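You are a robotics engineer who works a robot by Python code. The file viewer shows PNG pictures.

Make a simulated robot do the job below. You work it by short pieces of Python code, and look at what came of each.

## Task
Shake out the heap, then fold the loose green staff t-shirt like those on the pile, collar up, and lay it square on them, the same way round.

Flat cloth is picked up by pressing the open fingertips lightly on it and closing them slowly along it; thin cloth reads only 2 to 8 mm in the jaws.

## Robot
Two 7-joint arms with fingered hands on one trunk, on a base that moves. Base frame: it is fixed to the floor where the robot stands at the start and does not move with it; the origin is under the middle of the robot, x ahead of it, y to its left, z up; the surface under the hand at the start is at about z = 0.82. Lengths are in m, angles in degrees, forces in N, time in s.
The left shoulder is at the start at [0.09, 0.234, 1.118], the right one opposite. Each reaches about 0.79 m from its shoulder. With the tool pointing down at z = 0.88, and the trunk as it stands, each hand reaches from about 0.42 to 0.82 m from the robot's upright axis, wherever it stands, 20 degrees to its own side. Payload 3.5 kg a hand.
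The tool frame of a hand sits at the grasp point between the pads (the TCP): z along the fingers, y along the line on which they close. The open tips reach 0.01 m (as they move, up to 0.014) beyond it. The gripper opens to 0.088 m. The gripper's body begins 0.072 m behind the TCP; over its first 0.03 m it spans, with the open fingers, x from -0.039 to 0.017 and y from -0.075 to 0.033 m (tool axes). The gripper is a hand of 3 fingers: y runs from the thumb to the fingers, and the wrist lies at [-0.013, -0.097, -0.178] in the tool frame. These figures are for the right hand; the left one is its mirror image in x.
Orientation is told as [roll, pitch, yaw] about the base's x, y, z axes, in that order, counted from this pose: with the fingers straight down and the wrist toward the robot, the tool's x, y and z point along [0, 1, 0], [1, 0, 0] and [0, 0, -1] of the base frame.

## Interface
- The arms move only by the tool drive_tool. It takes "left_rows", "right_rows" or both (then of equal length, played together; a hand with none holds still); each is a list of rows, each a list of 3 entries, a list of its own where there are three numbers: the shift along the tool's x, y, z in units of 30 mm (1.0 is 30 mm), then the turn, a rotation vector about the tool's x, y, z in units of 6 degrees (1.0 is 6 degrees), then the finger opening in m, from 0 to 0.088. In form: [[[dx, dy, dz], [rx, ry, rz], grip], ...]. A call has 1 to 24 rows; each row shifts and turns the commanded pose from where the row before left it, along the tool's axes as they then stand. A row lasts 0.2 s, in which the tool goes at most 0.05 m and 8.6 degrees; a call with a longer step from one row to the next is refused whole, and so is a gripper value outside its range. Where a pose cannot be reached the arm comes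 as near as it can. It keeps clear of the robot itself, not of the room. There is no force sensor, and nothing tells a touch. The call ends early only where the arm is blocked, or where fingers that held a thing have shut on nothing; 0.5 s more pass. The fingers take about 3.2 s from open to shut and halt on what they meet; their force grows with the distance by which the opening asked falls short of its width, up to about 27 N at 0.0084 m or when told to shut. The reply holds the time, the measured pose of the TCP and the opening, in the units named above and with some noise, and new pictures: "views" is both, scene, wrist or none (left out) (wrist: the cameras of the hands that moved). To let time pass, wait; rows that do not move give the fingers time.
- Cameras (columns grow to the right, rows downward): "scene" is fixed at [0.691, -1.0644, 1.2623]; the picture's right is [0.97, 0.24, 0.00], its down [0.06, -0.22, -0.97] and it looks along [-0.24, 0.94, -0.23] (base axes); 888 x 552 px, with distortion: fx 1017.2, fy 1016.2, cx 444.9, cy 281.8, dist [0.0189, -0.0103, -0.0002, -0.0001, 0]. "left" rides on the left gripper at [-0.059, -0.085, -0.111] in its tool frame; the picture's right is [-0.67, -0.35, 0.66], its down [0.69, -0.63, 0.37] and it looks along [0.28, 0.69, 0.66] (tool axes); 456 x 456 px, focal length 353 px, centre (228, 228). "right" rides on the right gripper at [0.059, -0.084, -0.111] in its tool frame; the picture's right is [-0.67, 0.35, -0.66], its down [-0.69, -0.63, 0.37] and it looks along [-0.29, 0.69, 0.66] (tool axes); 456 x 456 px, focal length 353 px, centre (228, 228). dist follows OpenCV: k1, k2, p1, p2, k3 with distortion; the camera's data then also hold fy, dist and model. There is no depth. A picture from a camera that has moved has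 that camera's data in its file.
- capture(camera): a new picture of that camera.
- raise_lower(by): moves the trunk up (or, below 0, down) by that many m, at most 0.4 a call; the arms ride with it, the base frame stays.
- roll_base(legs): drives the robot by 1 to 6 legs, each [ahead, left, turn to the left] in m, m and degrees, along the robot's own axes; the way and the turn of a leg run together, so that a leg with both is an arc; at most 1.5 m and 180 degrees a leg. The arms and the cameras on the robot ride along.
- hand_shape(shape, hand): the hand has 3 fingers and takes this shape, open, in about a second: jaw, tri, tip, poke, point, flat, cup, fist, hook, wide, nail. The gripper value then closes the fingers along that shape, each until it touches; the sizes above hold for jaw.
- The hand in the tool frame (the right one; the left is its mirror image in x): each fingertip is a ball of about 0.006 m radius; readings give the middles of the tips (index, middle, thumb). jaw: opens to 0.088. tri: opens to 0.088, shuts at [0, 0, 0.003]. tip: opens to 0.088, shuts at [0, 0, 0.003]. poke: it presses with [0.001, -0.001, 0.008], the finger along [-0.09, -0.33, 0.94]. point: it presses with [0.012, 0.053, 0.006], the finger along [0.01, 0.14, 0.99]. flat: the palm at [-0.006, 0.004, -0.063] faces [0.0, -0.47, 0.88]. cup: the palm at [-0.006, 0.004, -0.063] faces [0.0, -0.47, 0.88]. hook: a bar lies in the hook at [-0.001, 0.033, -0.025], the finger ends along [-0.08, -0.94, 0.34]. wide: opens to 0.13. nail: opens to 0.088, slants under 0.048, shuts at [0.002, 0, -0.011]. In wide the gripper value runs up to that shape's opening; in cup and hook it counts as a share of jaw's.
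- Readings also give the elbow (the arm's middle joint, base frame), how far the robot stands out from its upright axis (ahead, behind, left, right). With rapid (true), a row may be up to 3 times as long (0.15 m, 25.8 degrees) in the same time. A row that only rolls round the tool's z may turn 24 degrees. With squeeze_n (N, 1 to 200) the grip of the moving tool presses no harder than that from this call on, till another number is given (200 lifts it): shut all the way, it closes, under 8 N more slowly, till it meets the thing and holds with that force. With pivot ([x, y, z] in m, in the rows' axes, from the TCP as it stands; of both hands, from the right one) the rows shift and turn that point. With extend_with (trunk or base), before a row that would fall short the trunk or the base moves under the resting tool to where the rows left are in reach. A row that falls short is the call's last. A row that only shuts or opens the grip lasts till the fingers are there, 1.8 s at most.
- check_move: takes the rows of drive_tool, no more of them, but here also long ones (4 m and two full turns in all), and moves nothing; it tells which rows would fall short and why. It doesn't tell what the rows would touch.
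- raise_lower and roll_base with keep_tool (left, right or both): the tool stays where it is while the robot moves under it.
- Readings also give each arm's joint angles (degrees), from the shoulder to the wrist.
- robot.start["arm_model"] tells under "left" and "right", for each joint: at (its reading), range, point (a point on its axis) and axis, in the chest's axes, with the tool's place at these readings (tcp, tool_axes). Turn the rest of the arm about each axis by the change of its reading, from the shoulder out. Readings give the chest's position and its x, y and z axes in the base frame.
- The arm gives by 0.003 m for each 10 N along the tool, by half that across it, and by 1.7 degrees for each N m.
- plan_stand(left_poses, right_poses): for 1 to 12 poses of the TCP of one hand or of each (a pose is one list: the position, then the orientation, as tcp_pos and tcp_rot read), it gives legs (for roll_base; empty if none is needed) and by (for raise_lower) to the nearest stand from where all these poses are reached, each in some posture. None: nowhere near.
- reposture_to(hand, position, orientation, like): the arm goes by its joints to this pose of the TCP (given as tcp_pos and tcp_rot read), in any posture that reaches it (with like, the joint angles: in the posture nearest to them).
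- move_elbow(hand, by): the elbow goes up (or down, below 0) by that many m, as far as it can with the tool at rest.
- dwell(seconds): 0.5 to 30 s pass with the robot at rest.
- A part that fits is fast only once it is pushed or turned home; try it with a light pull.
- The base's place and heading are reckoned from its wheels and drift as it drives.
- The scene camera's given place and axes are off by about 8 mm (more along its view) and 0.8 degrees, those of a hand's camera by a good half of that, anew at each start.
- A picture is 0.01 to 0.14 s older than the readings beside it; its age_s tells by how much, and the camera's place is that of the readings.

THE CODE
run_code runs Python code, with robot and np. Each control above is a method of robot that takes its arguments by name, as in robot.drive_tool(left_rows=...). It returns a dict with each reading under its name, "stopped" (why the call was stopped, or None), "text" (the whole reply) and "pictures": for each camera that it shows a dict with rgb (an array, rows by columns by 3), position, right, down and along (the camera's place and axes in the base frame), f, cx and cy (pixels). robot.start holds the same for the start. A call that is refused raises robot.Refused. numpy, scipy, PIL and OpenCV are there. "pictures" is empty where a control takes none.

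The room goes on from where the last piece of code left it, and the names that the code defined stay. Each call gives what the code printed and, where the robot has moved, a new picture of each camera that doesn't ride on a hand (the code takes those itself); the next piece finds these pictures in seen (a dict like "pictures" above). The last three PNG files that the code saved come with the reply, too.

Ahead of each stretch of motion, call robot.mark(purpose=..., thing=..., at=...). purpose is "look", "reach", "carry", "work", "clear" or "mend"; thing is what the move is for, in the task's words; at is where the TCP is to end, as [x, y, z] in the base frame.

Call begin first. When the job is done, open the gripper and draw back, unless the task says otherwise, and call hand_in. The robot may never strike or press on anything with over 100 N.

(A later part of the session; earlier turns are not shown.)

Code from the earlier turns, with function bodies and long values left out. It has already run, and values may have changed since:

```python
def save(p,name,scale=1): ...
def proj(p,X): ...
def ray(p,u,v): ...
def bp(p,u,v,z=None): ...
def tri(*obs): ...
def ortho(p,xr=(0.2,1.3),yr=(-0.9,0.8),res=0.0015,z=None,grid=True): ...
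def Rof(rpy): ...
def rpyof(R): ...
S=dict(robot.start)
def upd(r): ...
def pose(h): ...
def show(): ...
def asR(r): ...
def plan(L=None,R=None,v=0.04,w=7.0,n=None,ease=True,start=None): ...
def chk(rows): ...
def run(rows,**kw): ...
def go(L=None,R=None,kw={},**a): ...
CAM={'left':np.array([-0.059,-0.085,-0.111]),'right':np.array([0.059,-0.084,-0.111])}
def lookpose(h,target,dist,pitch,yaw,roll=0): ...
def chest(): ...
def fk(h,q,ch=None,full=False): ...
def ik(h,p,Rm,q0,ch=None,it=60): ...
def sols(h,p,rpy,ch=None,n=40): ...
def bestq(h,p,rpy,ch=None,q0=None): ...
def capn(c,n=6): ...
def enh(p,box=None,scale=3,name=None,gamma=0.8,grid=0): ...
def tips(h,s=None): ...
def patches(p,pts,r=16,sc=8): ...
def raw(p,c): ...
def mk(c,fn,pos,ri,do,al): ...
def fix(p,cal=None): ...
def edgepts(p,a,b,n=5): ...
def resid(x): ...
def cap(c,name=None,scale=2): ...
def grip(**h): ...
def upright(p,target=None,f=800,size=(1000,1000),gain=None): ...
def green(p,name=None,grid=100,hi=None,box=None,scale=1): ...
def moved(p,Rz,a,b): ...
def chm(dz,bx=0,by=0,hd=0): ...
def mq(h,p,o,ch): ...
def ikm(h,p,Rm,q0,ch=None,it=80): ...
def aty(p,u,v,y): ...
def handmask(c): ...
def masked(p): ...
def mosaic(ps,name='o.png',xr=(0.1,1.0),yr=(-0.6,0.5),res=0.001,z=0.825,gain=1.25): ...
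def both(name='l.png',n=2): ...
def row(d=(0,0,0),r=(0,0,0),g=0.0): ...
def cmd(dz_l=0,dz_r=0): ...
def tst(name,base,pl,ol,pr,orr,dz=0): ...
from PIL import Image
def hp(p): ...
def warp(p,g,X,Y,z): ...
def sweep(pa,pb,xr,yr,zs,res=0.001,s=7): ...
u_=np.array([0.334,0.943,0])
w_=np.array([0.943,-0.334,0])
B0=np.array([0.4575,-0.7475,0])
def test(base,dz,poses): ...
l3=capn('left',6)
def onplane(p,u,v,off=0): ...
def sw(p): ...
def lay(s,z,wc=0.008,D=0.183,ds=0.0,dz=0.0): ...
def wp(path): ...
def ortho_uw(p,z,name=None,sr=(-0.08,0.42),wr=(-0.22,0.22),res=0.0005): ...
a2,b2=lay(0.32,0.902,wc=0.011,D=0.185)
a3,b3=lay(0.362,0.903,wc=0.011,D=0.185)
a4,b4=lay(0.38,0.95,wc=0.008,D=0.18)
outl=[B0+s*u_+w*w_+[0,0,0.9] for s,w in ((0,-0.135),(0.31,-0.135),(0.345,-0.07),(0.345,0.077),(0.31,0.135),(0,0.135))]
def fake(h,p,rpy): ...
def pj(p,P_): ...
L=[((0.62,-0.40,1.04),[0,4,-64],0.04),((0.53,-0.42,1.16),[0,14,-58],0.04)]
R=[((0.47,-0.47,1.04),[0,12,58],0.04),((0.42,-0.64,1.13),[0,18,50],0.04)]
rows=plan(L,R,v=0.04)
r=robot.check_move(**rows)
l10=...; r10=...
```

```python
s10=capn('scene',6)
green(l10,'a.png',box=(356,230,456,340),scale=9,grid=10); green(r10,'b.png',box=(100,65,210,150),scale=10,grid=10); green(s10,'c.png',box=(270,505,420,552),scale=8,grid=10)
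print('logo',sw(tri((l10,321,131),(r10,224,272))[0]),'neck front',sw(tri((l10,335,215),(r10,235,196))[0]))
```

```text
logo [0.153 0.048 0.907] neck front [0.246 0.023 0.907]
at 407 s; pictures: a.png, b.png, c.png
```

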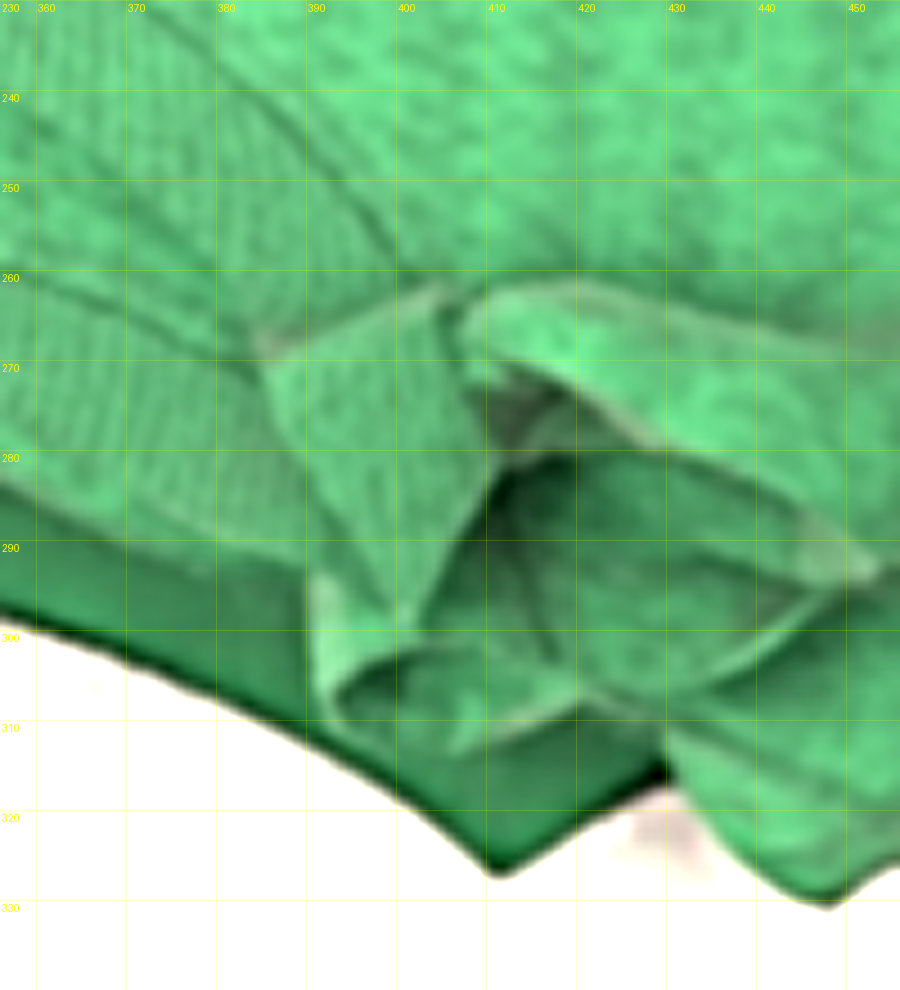

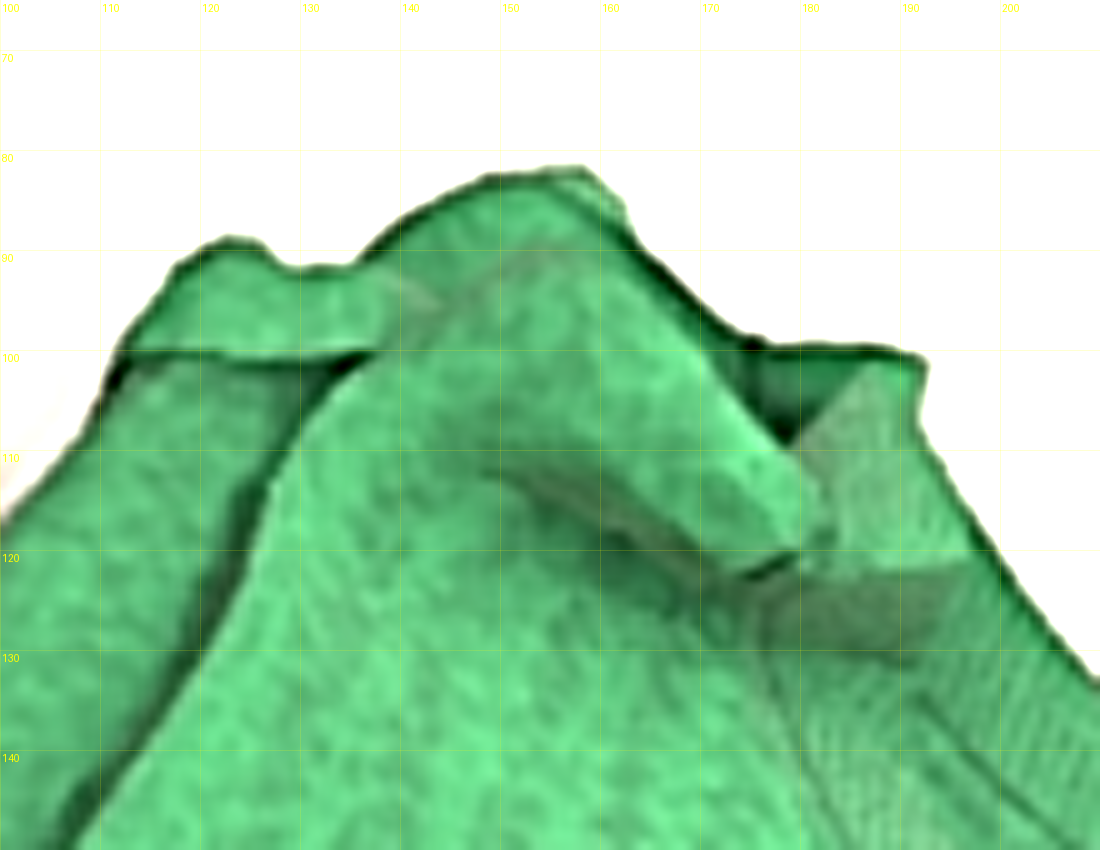

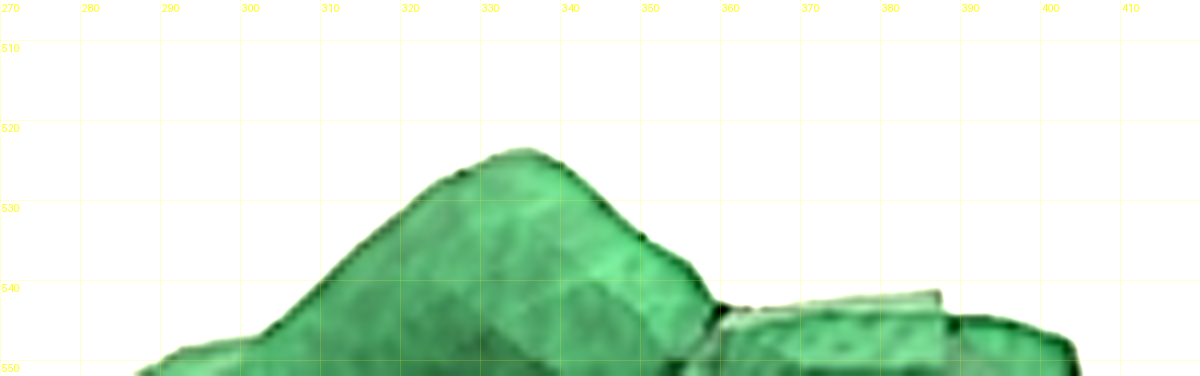

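```python
for nm,a,b in (('collar tip',(385,269),(197,121)),('seam',(405,262),(180,122)),('rim',(408,266),(179,119)),('peak',(452,293),(155,89)),('neck2',(392,300),(192,101)),('hem tip',(447,330),(157,82))):
    t=tri((l10,*a),(r10,*b)); print(nm,sw(t[0]),np.round(t[1],4))
t=tri((s10,335,524),(r10,155,89)); print('peak',sw(t[0]),t[1]); t=tri((s10,335,524),(l10,452,293)); print('peak',sw(t[0]),t[1])
t=tri((s10,387,542),(l10,385,269)); print('collar tip',sw(t[0]),t[1])
zs=np.arange(0.87,0.935,0.001)
xs,ys,H,C=sweep(r10,l10,(0.33,0.70),(-0.80,-0.38),zs,s=9)
for s in np.arange(0.32,0.0,-0.03):
    o=[]
    for w in np.arange(-0.10,0.13,0.025):
        p=B0+s*u_+w*w_; i=int((0.70-p[0])/0.001); j=int((-0.38-p[1])/0.001)
        o.append('%5d'%round((H[i,j]-0.8)*1000) if 0<=i<H.shape[0] and 0<=j<H.shape[1] and C[i,j]>0.4 else '    .')
    print('%.2f'%s,' '.join(o))
```

```text
collar tip [ 0.297 -0.048  0.925] [0.002 0.002]
seam [ 0.288 -0.063  0.92 ] [0.002 0.002]
rim [ 0.291 -0.066  0.919] [0.002 0.002]
peak [ 0.307 -0.102  0.92 ] [0.002 0.002]
neck2 [ 0.324 -0.058  0.915] [0.003 0.003]
hem tip [ 0.339 -0.101  0.889] [0.001 0.001]
peak [ 0.31  -0.103  0.921] [0.003428838716540538, 0.0034288387165406827]
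peak [ 0.308 -0.099  0.925] [0.0014446472429375447, 0.001444647242937471]
collar tip [ 0.298 -0.046  0.931] [0.0016557076022234469, 0.0016557076022235865]
0.32     .     .     .     .     .     .     .     .     .     .
0.29     .     .     .     .     .     .     .     .     .     .
0.26     .     .     .     .     .     .     .     .     .     .
0.23     .     .     .     .     .     .     .     .     .     .
0.20     .     .     .     .     .     .     .     .     .     .
0.17     .     .     .     .     .     .     .     .     .     .
0.14     .     .     .     .     .     .     .     .     .     .
0.11     .     .     .     .    72     .     .     .     .     .
0.08     .     .     .     .     .     .     .     .     .     .
0.05     .     .     .     .     .     .     .     .     .     .
0.02     .     .     .     .     .     .     .     .     .     .
at 407 s; pictures: none, as the robot has not moved
```

```python
def Pw(s,w,z): return B0+s*u_+w*w_+[0,0,z]
for p,o in (((0.57,-0.33,1.12),[0,8,-78]),((0.56,-0.31,1.10),[0,5,-80]),((0.55,-0.33,1.13),[0,8,-75])):
    f=fake('left',p,o); q=ikm('left',np.array(p),Rof(o),np.array(S['left_joint angles']),chm(-0.009,-0.0519,-0.4655,-10.4)); print(p,o,[pj(f,x) for x in outl],'err %.3f m %d'%(q[1],q[2]))
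R=[(Pw(0.19,-0.085,1.0),[0,5,10],0.03),(Pw(0.245,-0.08,0.925),[0,0,-15],0.03),(Pw(0.265,-0.08,0.909),[0,0,-17],0.03),(Pw(0.30,-0.08,0.904),[0,0,-17],0.03),(Pw(0.335,-0.08,0.893),[0,0,-17],0.03),(Pw(0.36,-0.08,0.893),[0,0,-17],0.03),(Pw(0.37,-0.085,0.95),[0,0,-12],0.04)]
rows=plan(None,R,v=0.04); print(len(rows['right_rows'])); r=robot.check_move(**rows); print(r['text'][:500])
q=np.array(S['right_joint angles'])
for p,o,g in R:
    q,e_,m_=ikm('right',np.array(p),Rof(o),q,chm(-0.009,-0.0519,-0.4655,-10.4)); print(np.round(q),round(e_,3),round(m_))
```

```text
(0.57, -0.33, 1.12) [0, 8, -78] [(407, -63), (481, 172), (407, 228), (269, 259), (228, 240), (223, 55)] err 0.000 m 22
(0.56, -0.31, 1.1) [0, 5, -80] [(382, -54), (455, 160), (385, 220), (252, 257), (214, 241), (212, 65)] err 0.000 m 21
(0.55, -0.33, 1.13) [0, 8, -75] [(414, -50), (468, 192), (394, 243), (262, 263), (224, 242), (229, 57)] err 0.000 m 20
16
every row is in reach
right fingertips at the last pose, as now bent (base frame): [[0.53, -0.37, 0.947], [0.527, -0.384, 0.947], [0.478, -0.364, 0.948]]
[106.  43. -72. 106. 101. -94.  97.] 0.0 38
[ 110.   26.  -86.   95.   93. -101.  133.] 0.0 39
[ 109.   21.  -87.   90.   92. -100.  134.] 0.0 38
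[110.  14. -87.  80.  92. -99. 132.] 0.0 37
[110.   6. -87.  69.  92. -96. 128.] 0.0 29
[112.   0. -88.  60.  93. -94. 124.] 0.0 23
[118.   3. -86.  61.  98. -93. 117.] 0.0 26
at 407 s; pictures: scene
```

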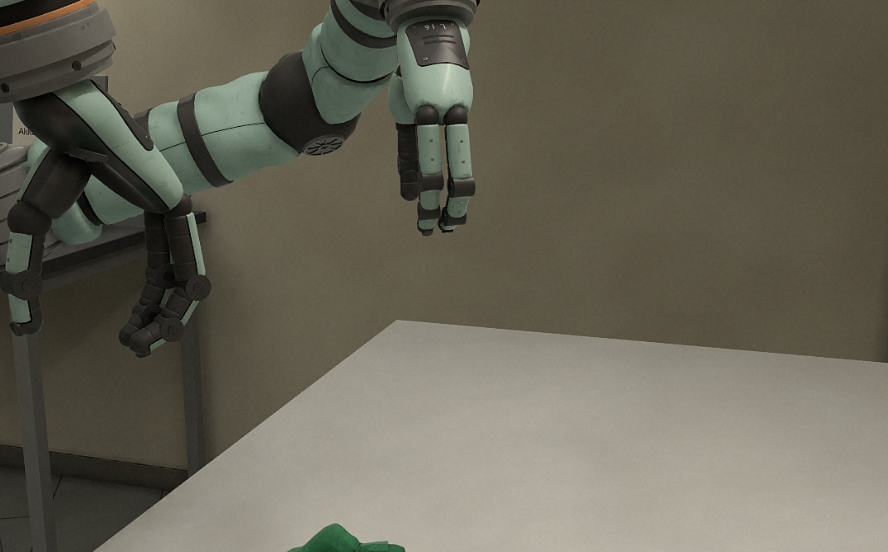

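```python
L=[((0.56,-0.35,1.14),[0,10,-70],0.04),((0.57,-0.32,1.12),[0,8,-76],0.04)]
rows=plan(L,R[:2],v=0.035); r=robot.check_move(**rows); print(r['text'][:200])
if 'every row' in r['text']:
    robot.mark(purpose='reach',thing='green t-shirt: rucked near shoulder',at=list(map(float,R[1][0])))
    run(rows); show(); print([sw(t) for t in tips('right')])
    l11=capn('left',4); r11=capn('right',4)
    green(l11,'l.png',box=(200,100,456,356),scale=4,grid=20); green(r11,'r.png',scale=2.4,grid=50)
```

```text
every row is in reach
left fingertips at the last pose, as now bent (base frame): [[0.572, -0.345, 1.112], [0.586, -0.342, 1.113], [0.565, -0.293, 1.12]]
right fingertips at the last pose, as now bent
left [0.5716, -0.3193, 1.1189] [0.2, 7.7, -75.9] w 0.0389 q [95.6, 61.5, -40.9, 67.3, 143.5, -121.8, 9.5] el [0.35, -0.123, 1.161]
right [0.4662, -0.4885, 0.9249] [0.1, -0.3, -14.9] w 0.03 q [113.7, 26.0, -89.5, 96.2, 93.8, -96.8, 133.5] el [0.291, -0.745, 1.177]
t 410.6 stopped None base [-0.0519, -0.4655, -10.4] chest [-0.0179, -0.4704, 1.0981] [-0.178, 0.277]
[array([ 0.254, -0.057,  0.922]), array([ 0.24 , -0.057,  0.921]), array([ 0.246, -0.099,  0.922])]
at 411 s; pictures: scene, l.png, r.png
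```

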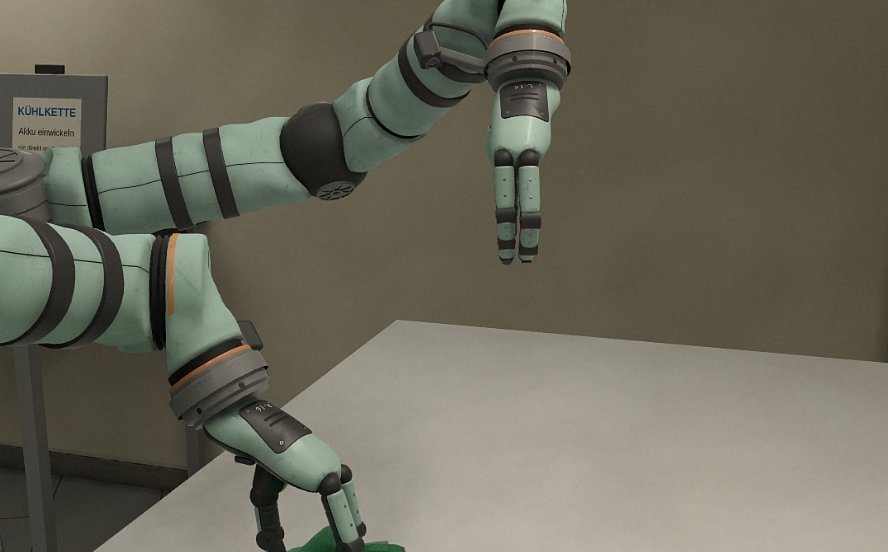

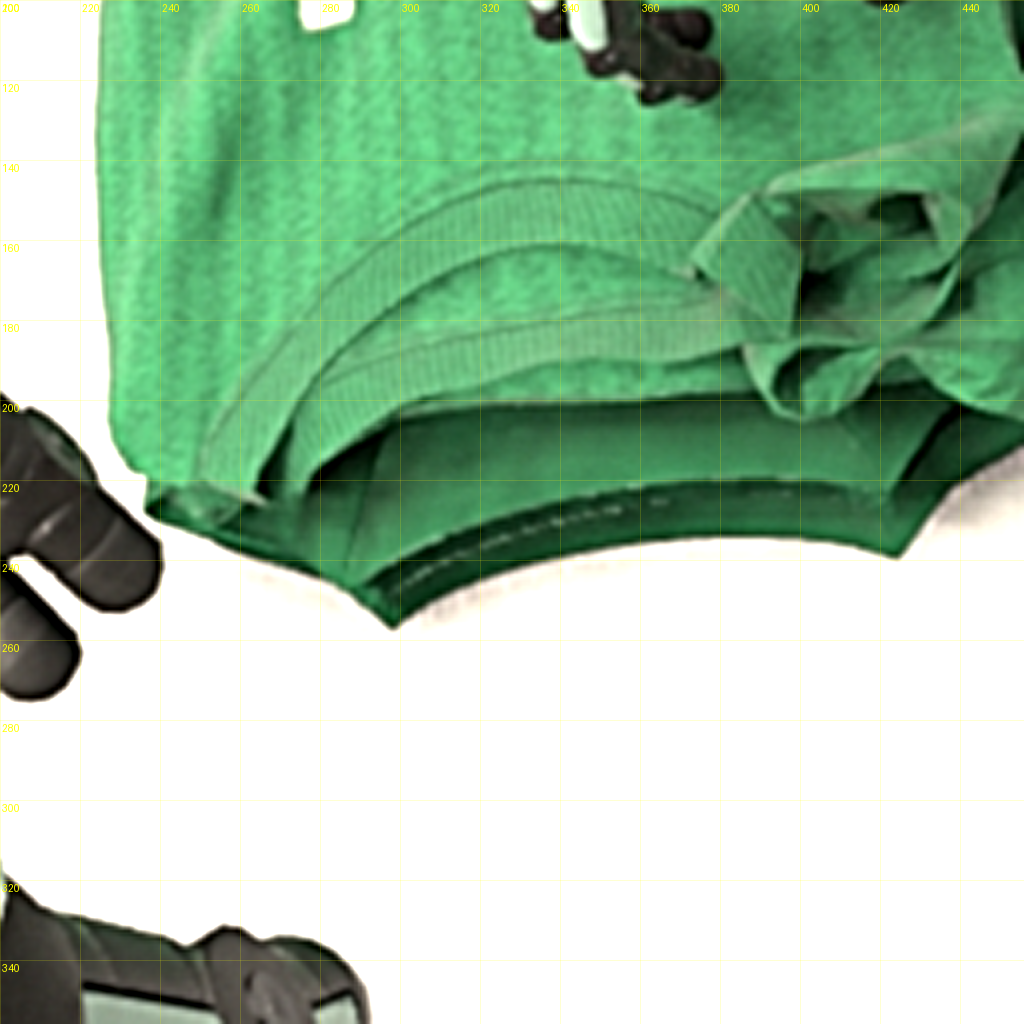

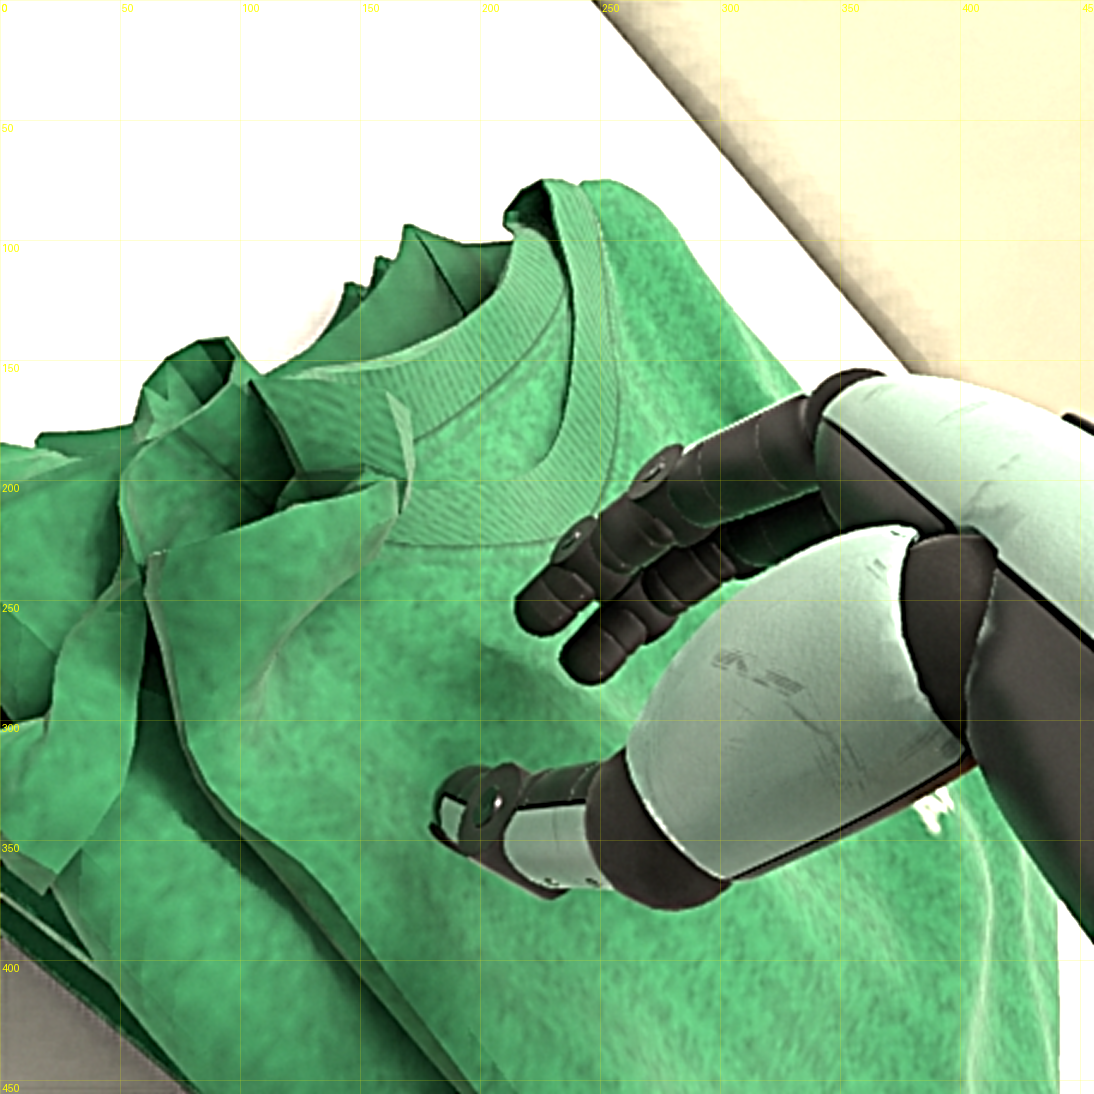

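```python
robot.mark(purpose='work',thing='green t-shirt: smooth the near shoulder flat',at=list(map(float,Pw(0.34,-0.083,0.895))))
go(None,[(Pw(0.268,-0.083,0.911),[0,0,-17],0.028),(Pw(0.30,-0.083,0.906),[0,0,-17],0.028),(Pw(0.325,-0.083,0.897),[0,0,-17],0.028)],v=0.01)
show(); print([sw(t) for t in tips('right')])
l12=capn('left',4); r12=capn('right',4)
green(l12,'l.png',box=(200,40,456,296),scale=4,grid=20); green(r12,'r.png',scale=2.4,grid=50)
```

```text
left [0.571, -0.3194, 1.1194] [0.2, 7.7, -75.9] w 0.0389 q [95.6, 61.5, -41.0, 67.3, 143.5, -121.8, 9.6] el [0.35, -0.123, 1.161]
right [0.488, -0.4142, 0.898] [-0.3, 0.0, -17.1] w 0.0288 q [112.9, 8.9, -89.4, 74.7, 94.0, -96.3, 130.6] el [0.293, -0.661, 1.146]
t 413.1 stopped None base [-0.0519, -0.4655, -10.4] chest [-0.0183, -0.4703, 1.0982] [-0.178, 0.277]
[array([ 0.33 , -0.062,  0.894]), array([ 0.316, -0.062,  0.896]), array([ 0.322, -0.104,  0.896])]
at 414 s; pictures: scene, l.png, r.png
```

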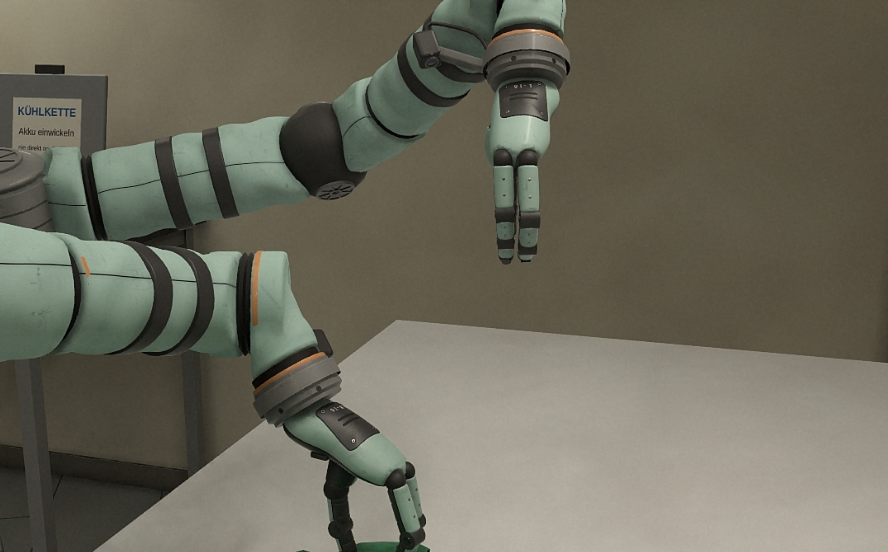

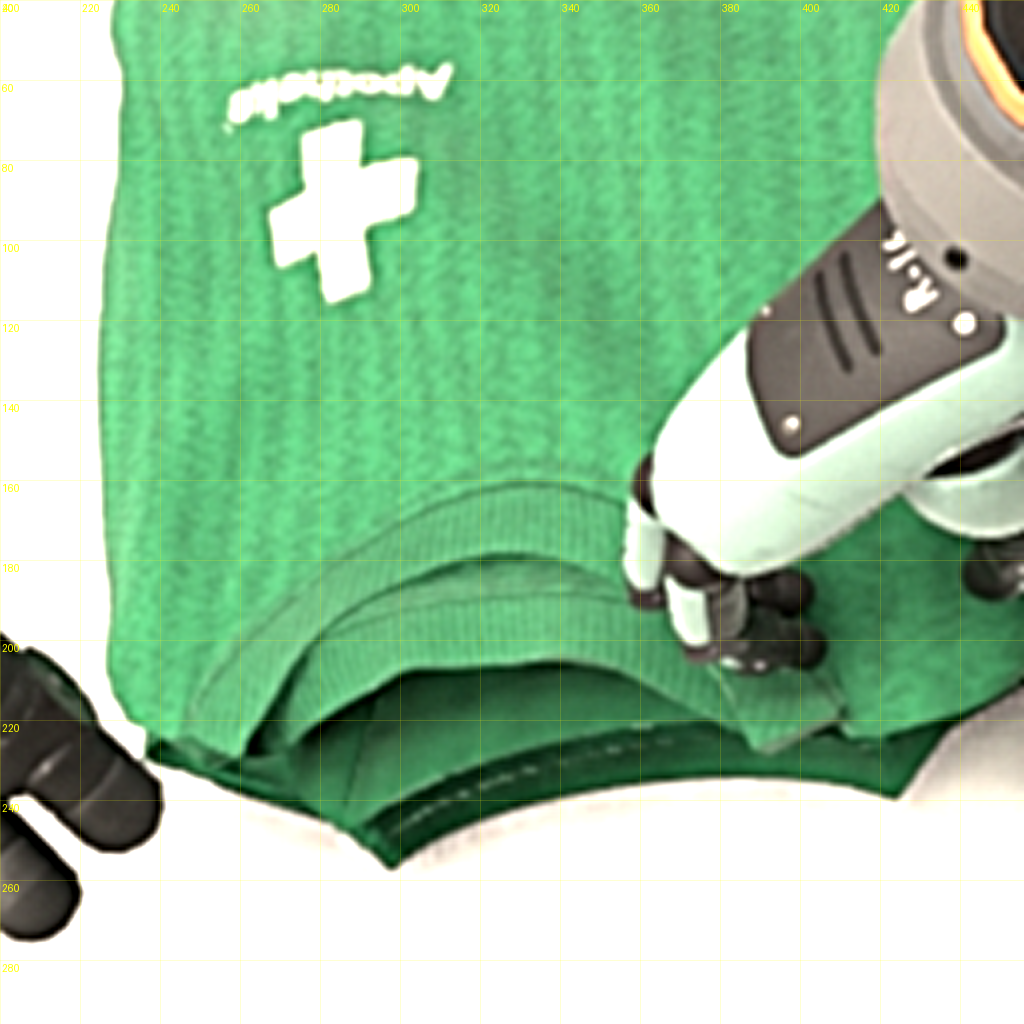

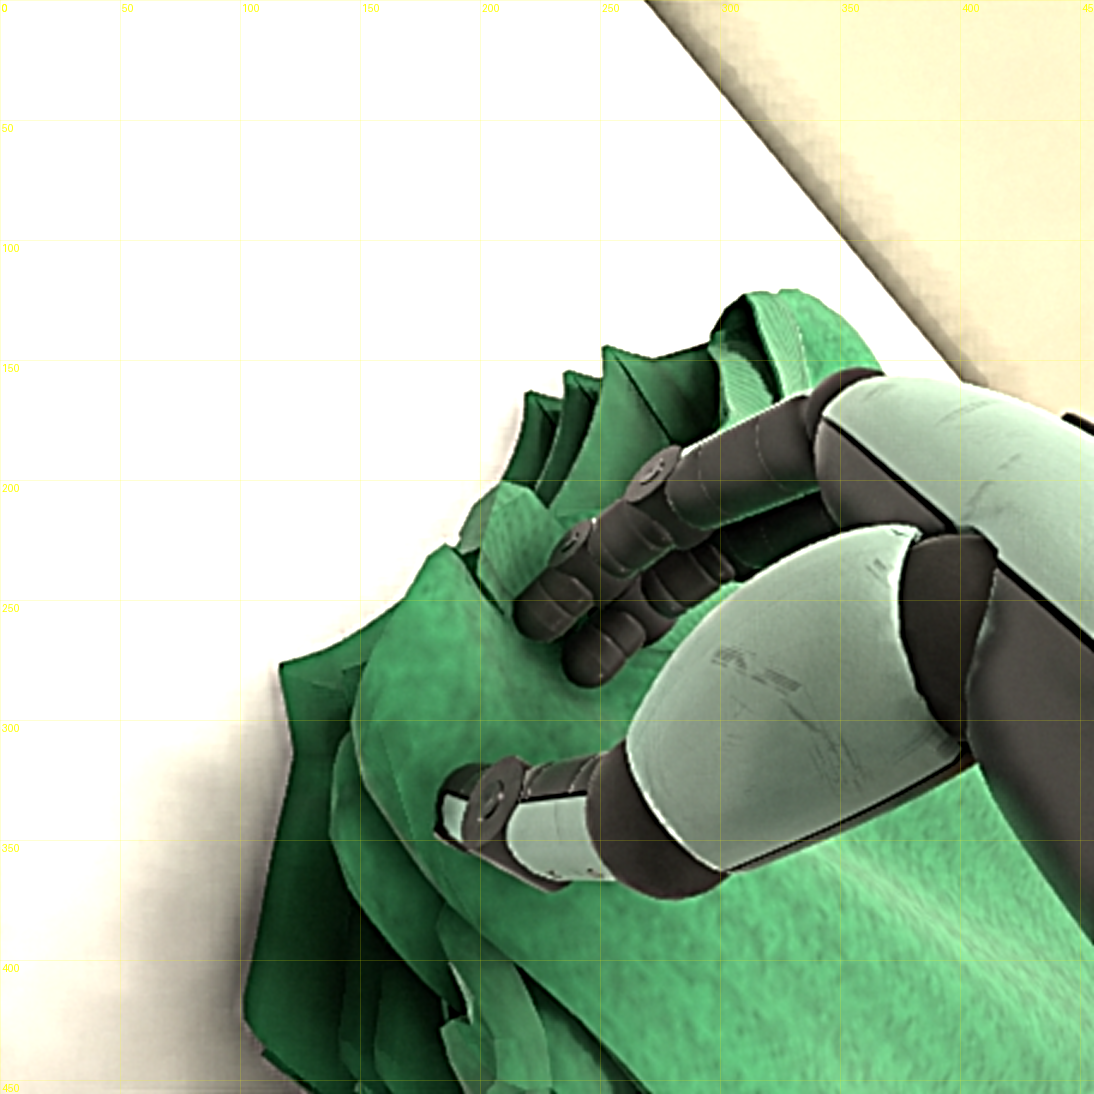

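```python
R=[(Pw(0.325,-0.083,0.93),[0,0,-17],0.028),(Pw(0.25,-0.10,1.03),[0,8,10],0.04),((0.41,-0.66,1.135),[0,19,46],0.04)]
rows=plan(None,R,v=0.04); r=robot.check_move(**rows); print(r['text'][:200])
if 'every row' in r['text']:
    robot.mark(purpose='clear',thing='folded green t-shirt on the pile',at=[0.41,-0.66,1.135])
    run(rows); show()
    l13=capn('left',8); r13=capn('right',8)
    green(l13,'l.png',scale=2.4,grid=50); green(r13,'r.png',scale=2.4,grid=50)
    Image.fromarray(np.hstack([np.array(ortho_uw(r13,0.9)),np.array(ortho_uw(l13,0.9))])).save('o.png')
```

```text
every row is in reach
right fingertips at the last pose, as now bent (base frame): [[0.418, -0.644, 1.124], [0.428, -0.654, 1.124], [0.396, -0.675, 1.136]]
left [0.5713, -0.3198, 1.1192] [0.2, 7.8, -75.9] w 0.0389 q [95.5, 61.6, -40.9, 67.3, 143.5, -121.8, 9.5] el [0.349, -0.123, 1.1609]
right [0.4097, -0.6613, 1.1331] [0.2, 18.7, 46.1] w 0.0397 q [110.8, 57.3, -57.5, 91.4, 145.8, -116.7, 47.1] el [0.218, -0.891, 1.214]
t 416.5 stopped None base [-0.0519, -0.4655, -10.4] chest [-0.018, -0.4713, 1.0983] [-0.178, 0.277]
at 416 s; pictures: scene, l.png, r.png, o.png
```

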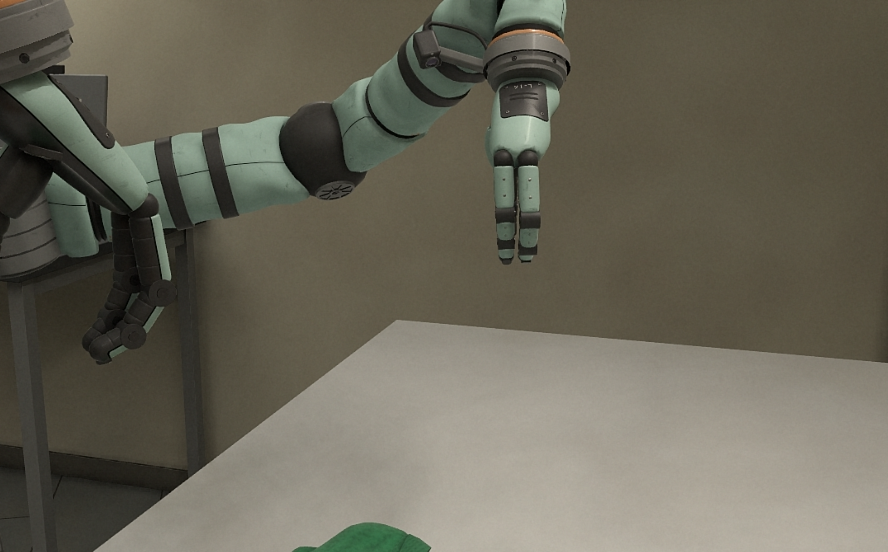

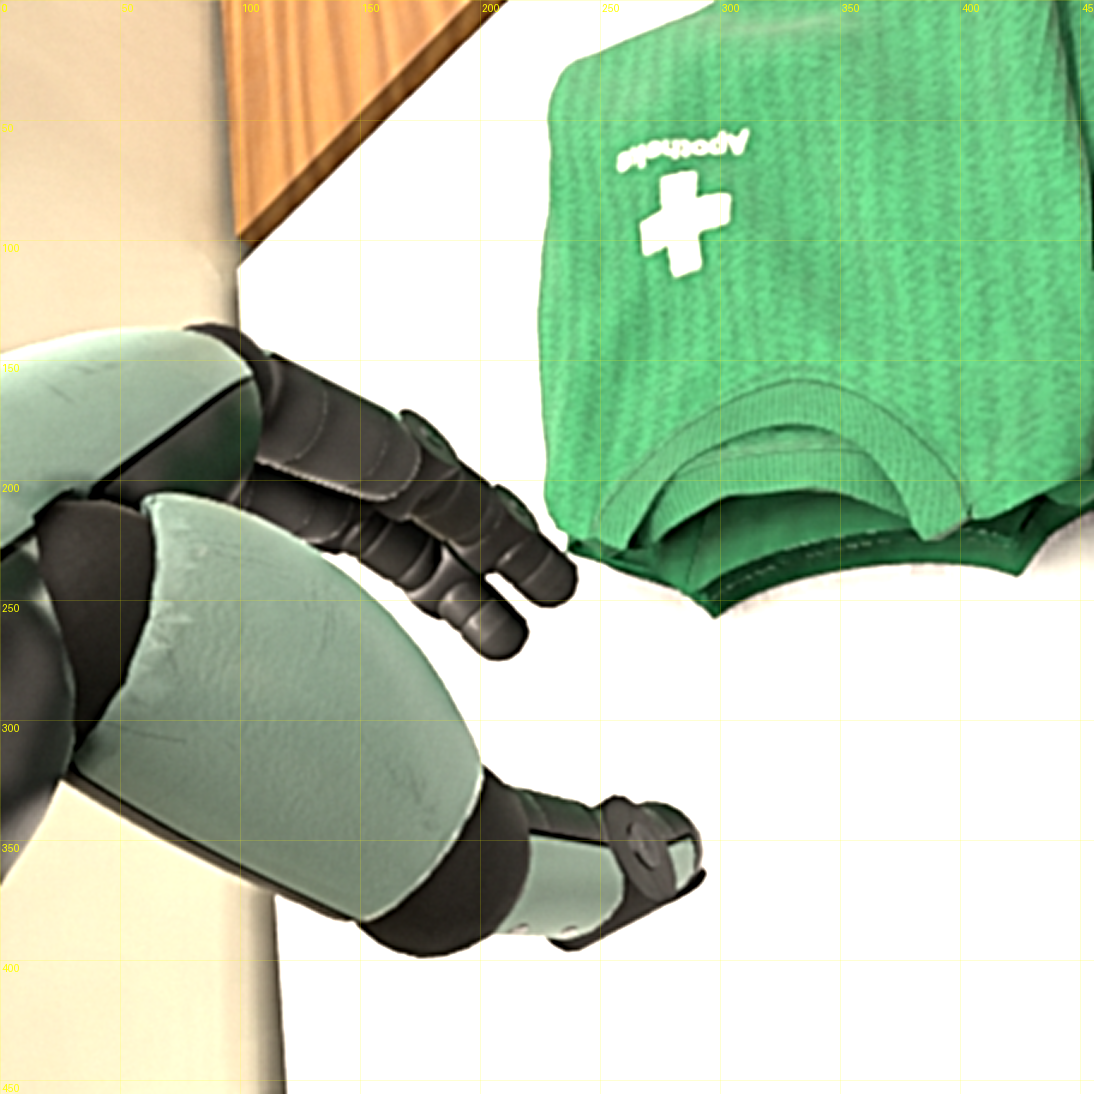

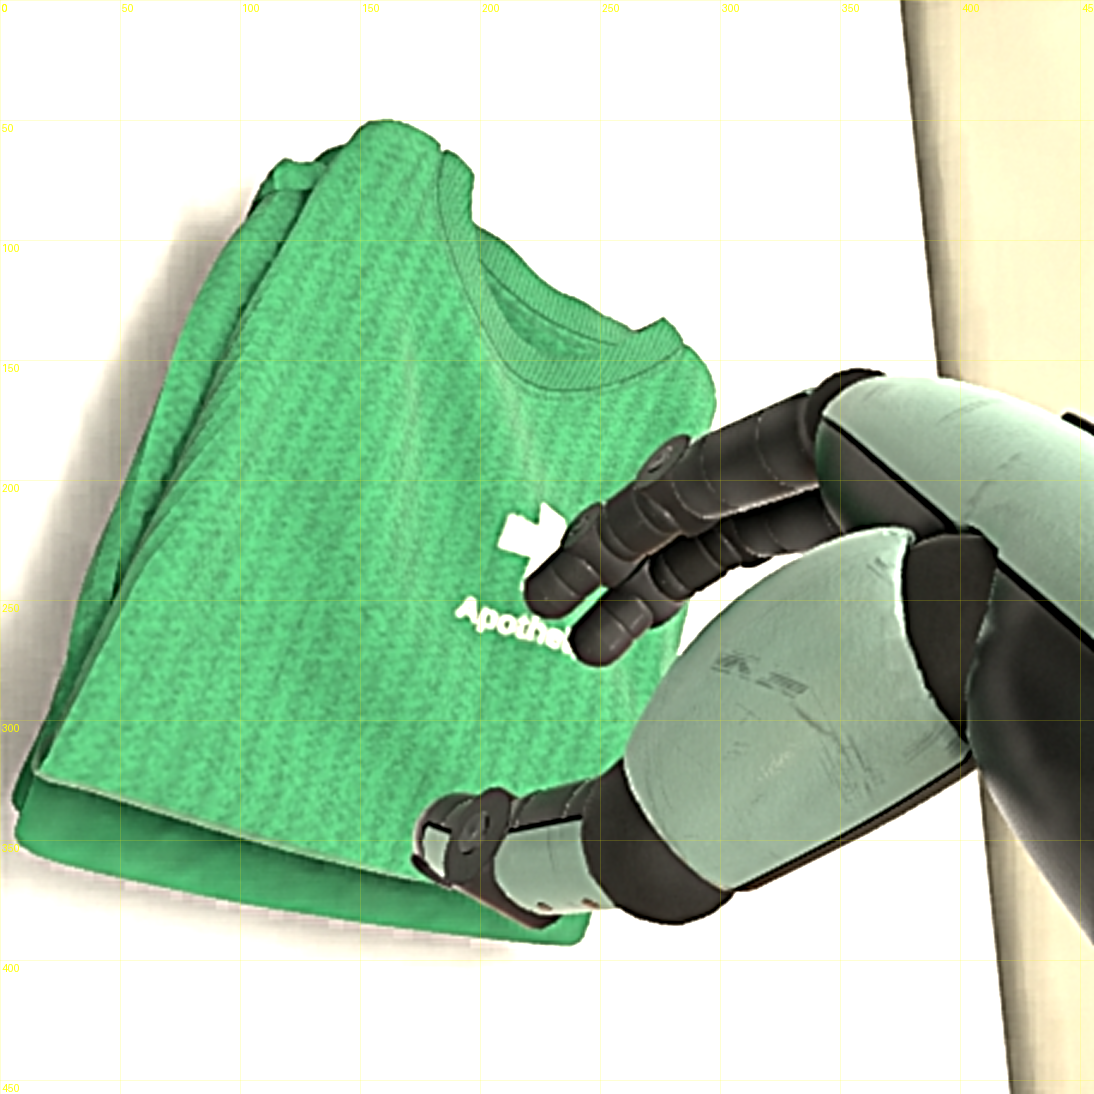

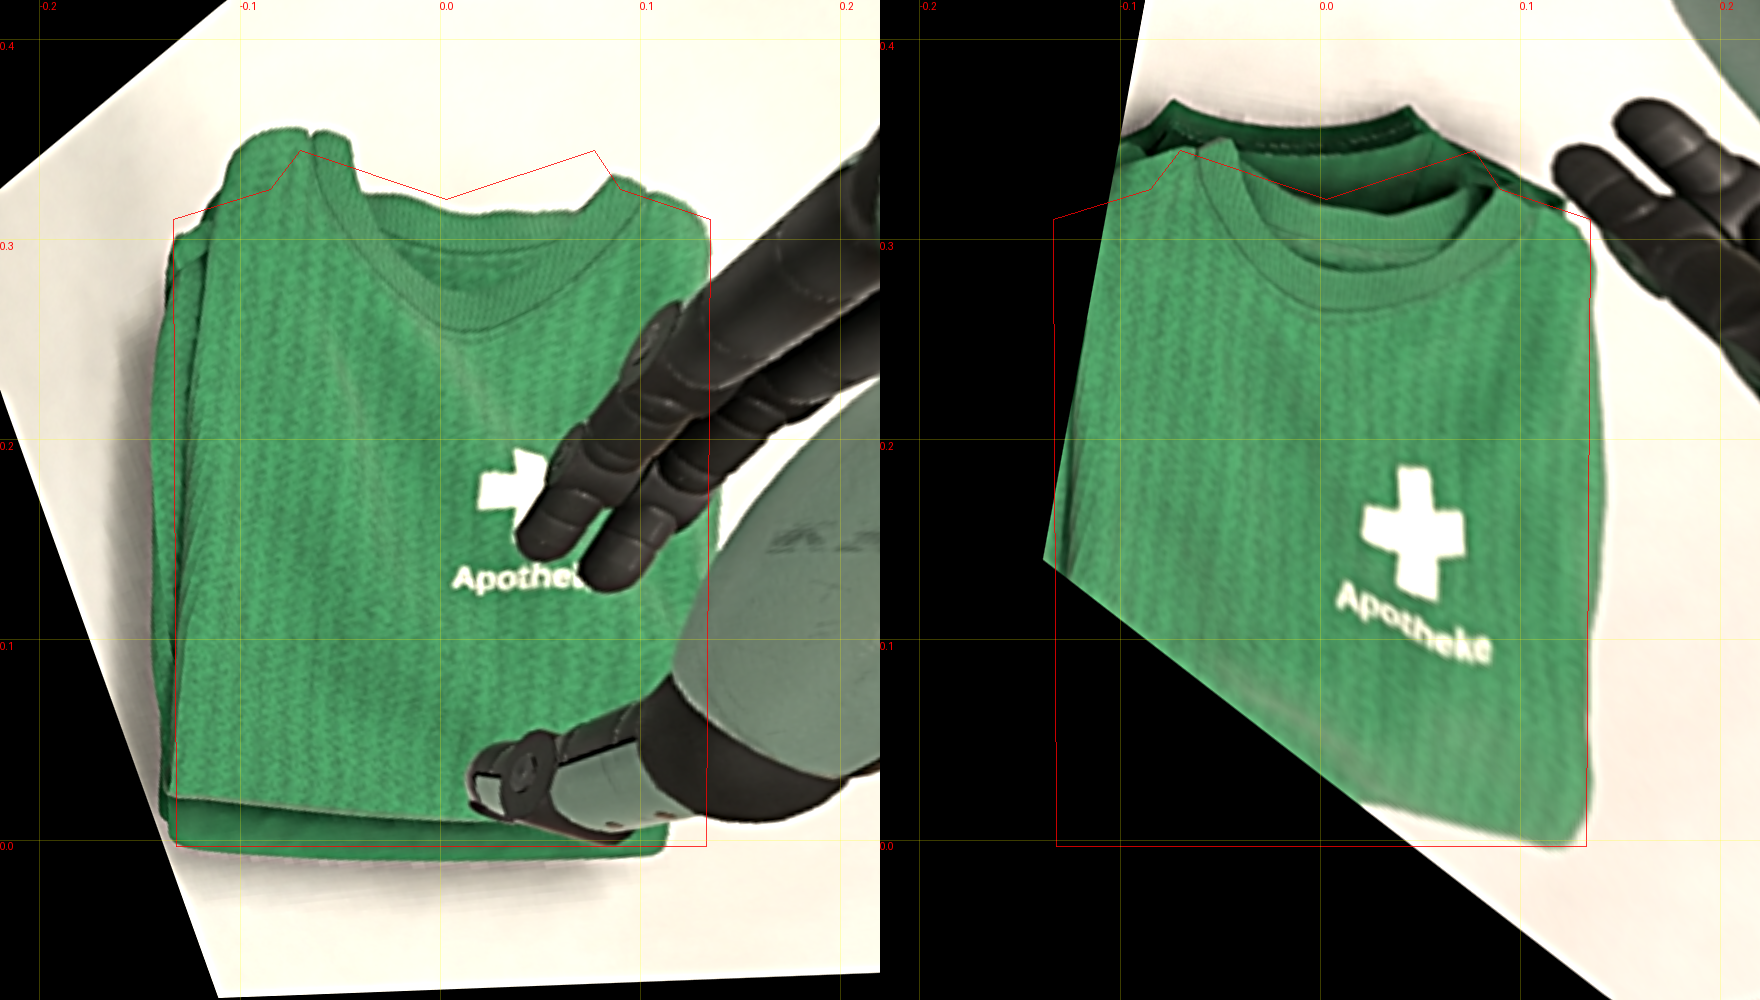

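```python
s13=capn('scene',4)
for nm,a,b in (('near seam',(404,214),(184,62)),('near collar tip',(387,224),(197,74)),('far collar tip',(260,228),(276,133)),('far seam',(249,219),(284,143)),('neck front',(335,158),(232,163)),('cross',(304,81),(212,214)),('A',(310,54),(190,257))):
    t=tri((l13,*a),(r13,*b)); print(nm,sw(t[0]),np.round(t[1],4))
t=tri((s13,368,523),(r13,161,51)); print('shoulder top',sw(t[0]),t[1])
print('bottom edge',[sw(bp(r13,u,v,0.89)) for u,v in((15,322),(90,343),(170,365))],'pile bottom',[sw(bp(r13,u,v,0.872)) for u,v in((10,352),(120,378),(238,393))])
print('bottom far',[sw(bp(l13,u,v,0.895)) for u,v in((238,27),(295,2))])
print('near edge',[sw(bp(r13,u,v,0.89)) for u,v in((108,80),(75,140),(50,205),(25,285))])
print('far edge',[sw(bp(l13,u,v,0.9)) for u,v in((229,45),(226,100),(225,150),(228,205))])
print('pile neck now',sw(bp(l13,297,256,0.823)),sw(bp(l13,423,239,0.823)),'before',sw(bp(l11,298,257,0.823)),sw(bp(l3,230,92,0.823)))
```

```text
near seam [ 0.347 -0.065  0.907] [0.002 0.002]
near collar tip [ 0.35  -0.045  0.897] [0.001 0.001]
far collar tip [0.328 0.085 0.904] [0.001 0.001]
far seam [0.316 0.097 0.91 ] [0. 0.]
neck front [0.259 0.014 0.895] [0.018 0.018]
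cross [0.175 0.01  0.924] [0. 0.]
A [0.124 0.006 0.906] [0.001 0.001]
shoulder top [ 0.342 -0.095  0.912] [0.0018054775273025352, 0.001805477527302538]
bottom edge [array([ 0.022, -0.136,  0.89 ]), array([ 0.016, -0.068,  0.89 ]), array([0.009, 0.02 , 0.89 ])] pile bottom [array([-0.005, -0.13 ,  0.872]), array([-0.013, -0.023,  0.872]), array([-0.011,  0.126,  0.872])]
bottom far [array([-0.007,  0.12 ,  0.895]), array([0.013, 0.025, 0.895])]
near edge [array([ 0.287, -0.136,  0.89 ]), array([ 0.205, -0.144,  0.89 ]), array([ 0.132, -0.144,  0.89 ]), array([ 0.055, -0.139,  0.89 ])]
far edge [array([0.024, 0.133, 0.9  ]), array([0.122, 0.138, 0.9  ]), array([0.204, 0.14 , 0.9  ]), array([0.286, 0.134, 0.9  ])]
pile neck now [0.344 0.081 0.823] [ 0.349 -0.064  0.823] before [0.346 0.08  0.823] [0.348 0.078 0.823]
at 416 s; pictures: none, as the robot has not moved
```

```python
upd(robot.dwell(seconds=3))
l14=capn('left',8); r14=capn('right',8)
for a,b in((l13,l14),(r13,r14)):
    A=np.asarray(a['rgb'],float);B=np.asarray(b['rgb'],float)
    ma=(A[...,1]>1.35*A[...,0])&(A[...,1]>25); mb=(B[...,1]>1.35*B[...,0])&(B[...,1]>25); print(ma.sum(),(ma^mb).sum())
show()
Image.fromarray(np.hstack([np.array(enh(l14,(0,0,456,456),1.7)),np.array(enh(r14,(0,0,456,456),1.7))])).save('l.png')
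```

```text
51451 131
59157 322
left [0.5711, -0.3197, 1.1194] [0.2, 7.8, -75.9] w 0.0389 q [95.5, 61.6, -40.9, 67.4, 143.5, -121.8, 9.5] el [0.349, -0.123, 1.1609]
right [0.4096, -0.6609, 1.133] [0.2, 18.8, 46.0] w 0.0397 q [110.9, 57.2, -57.6, 91.4, 145.8, -116.7, 47.3] el [0.218, -0.89, 1.215]
t 419.5 stopped None base [-0.0519, -0.4655, -10.4] chest [-0.0182, -0.4712, 1.0983] [-0.178, 0.277]
at 419 s; pictures: scene, l.png
```

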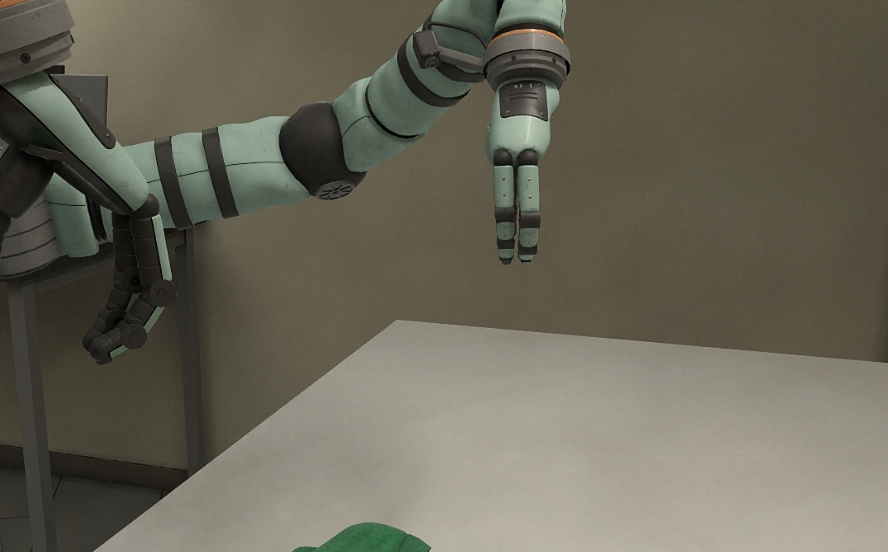

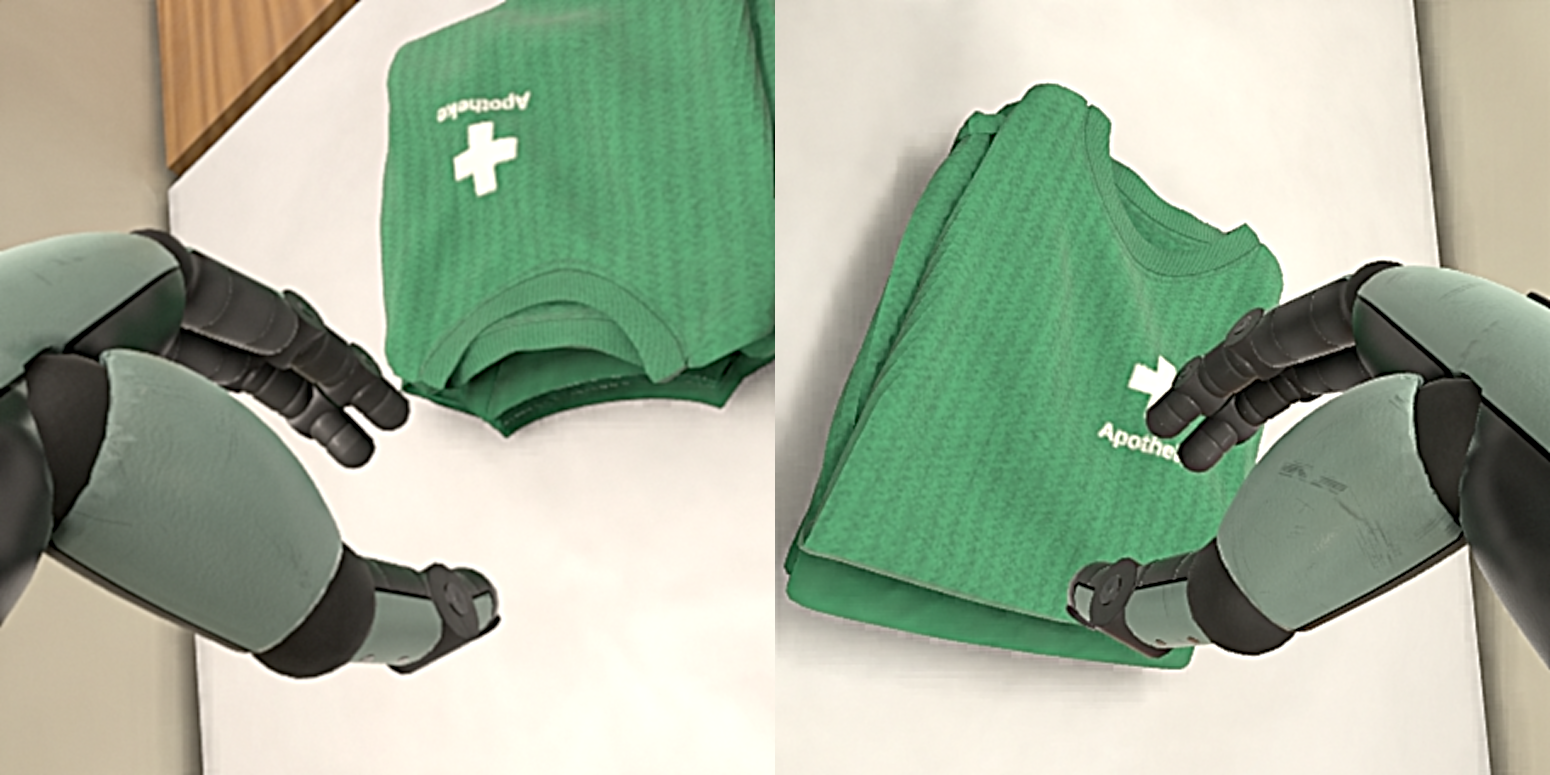

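Request:
hand_in()

```text
Handed in.
```

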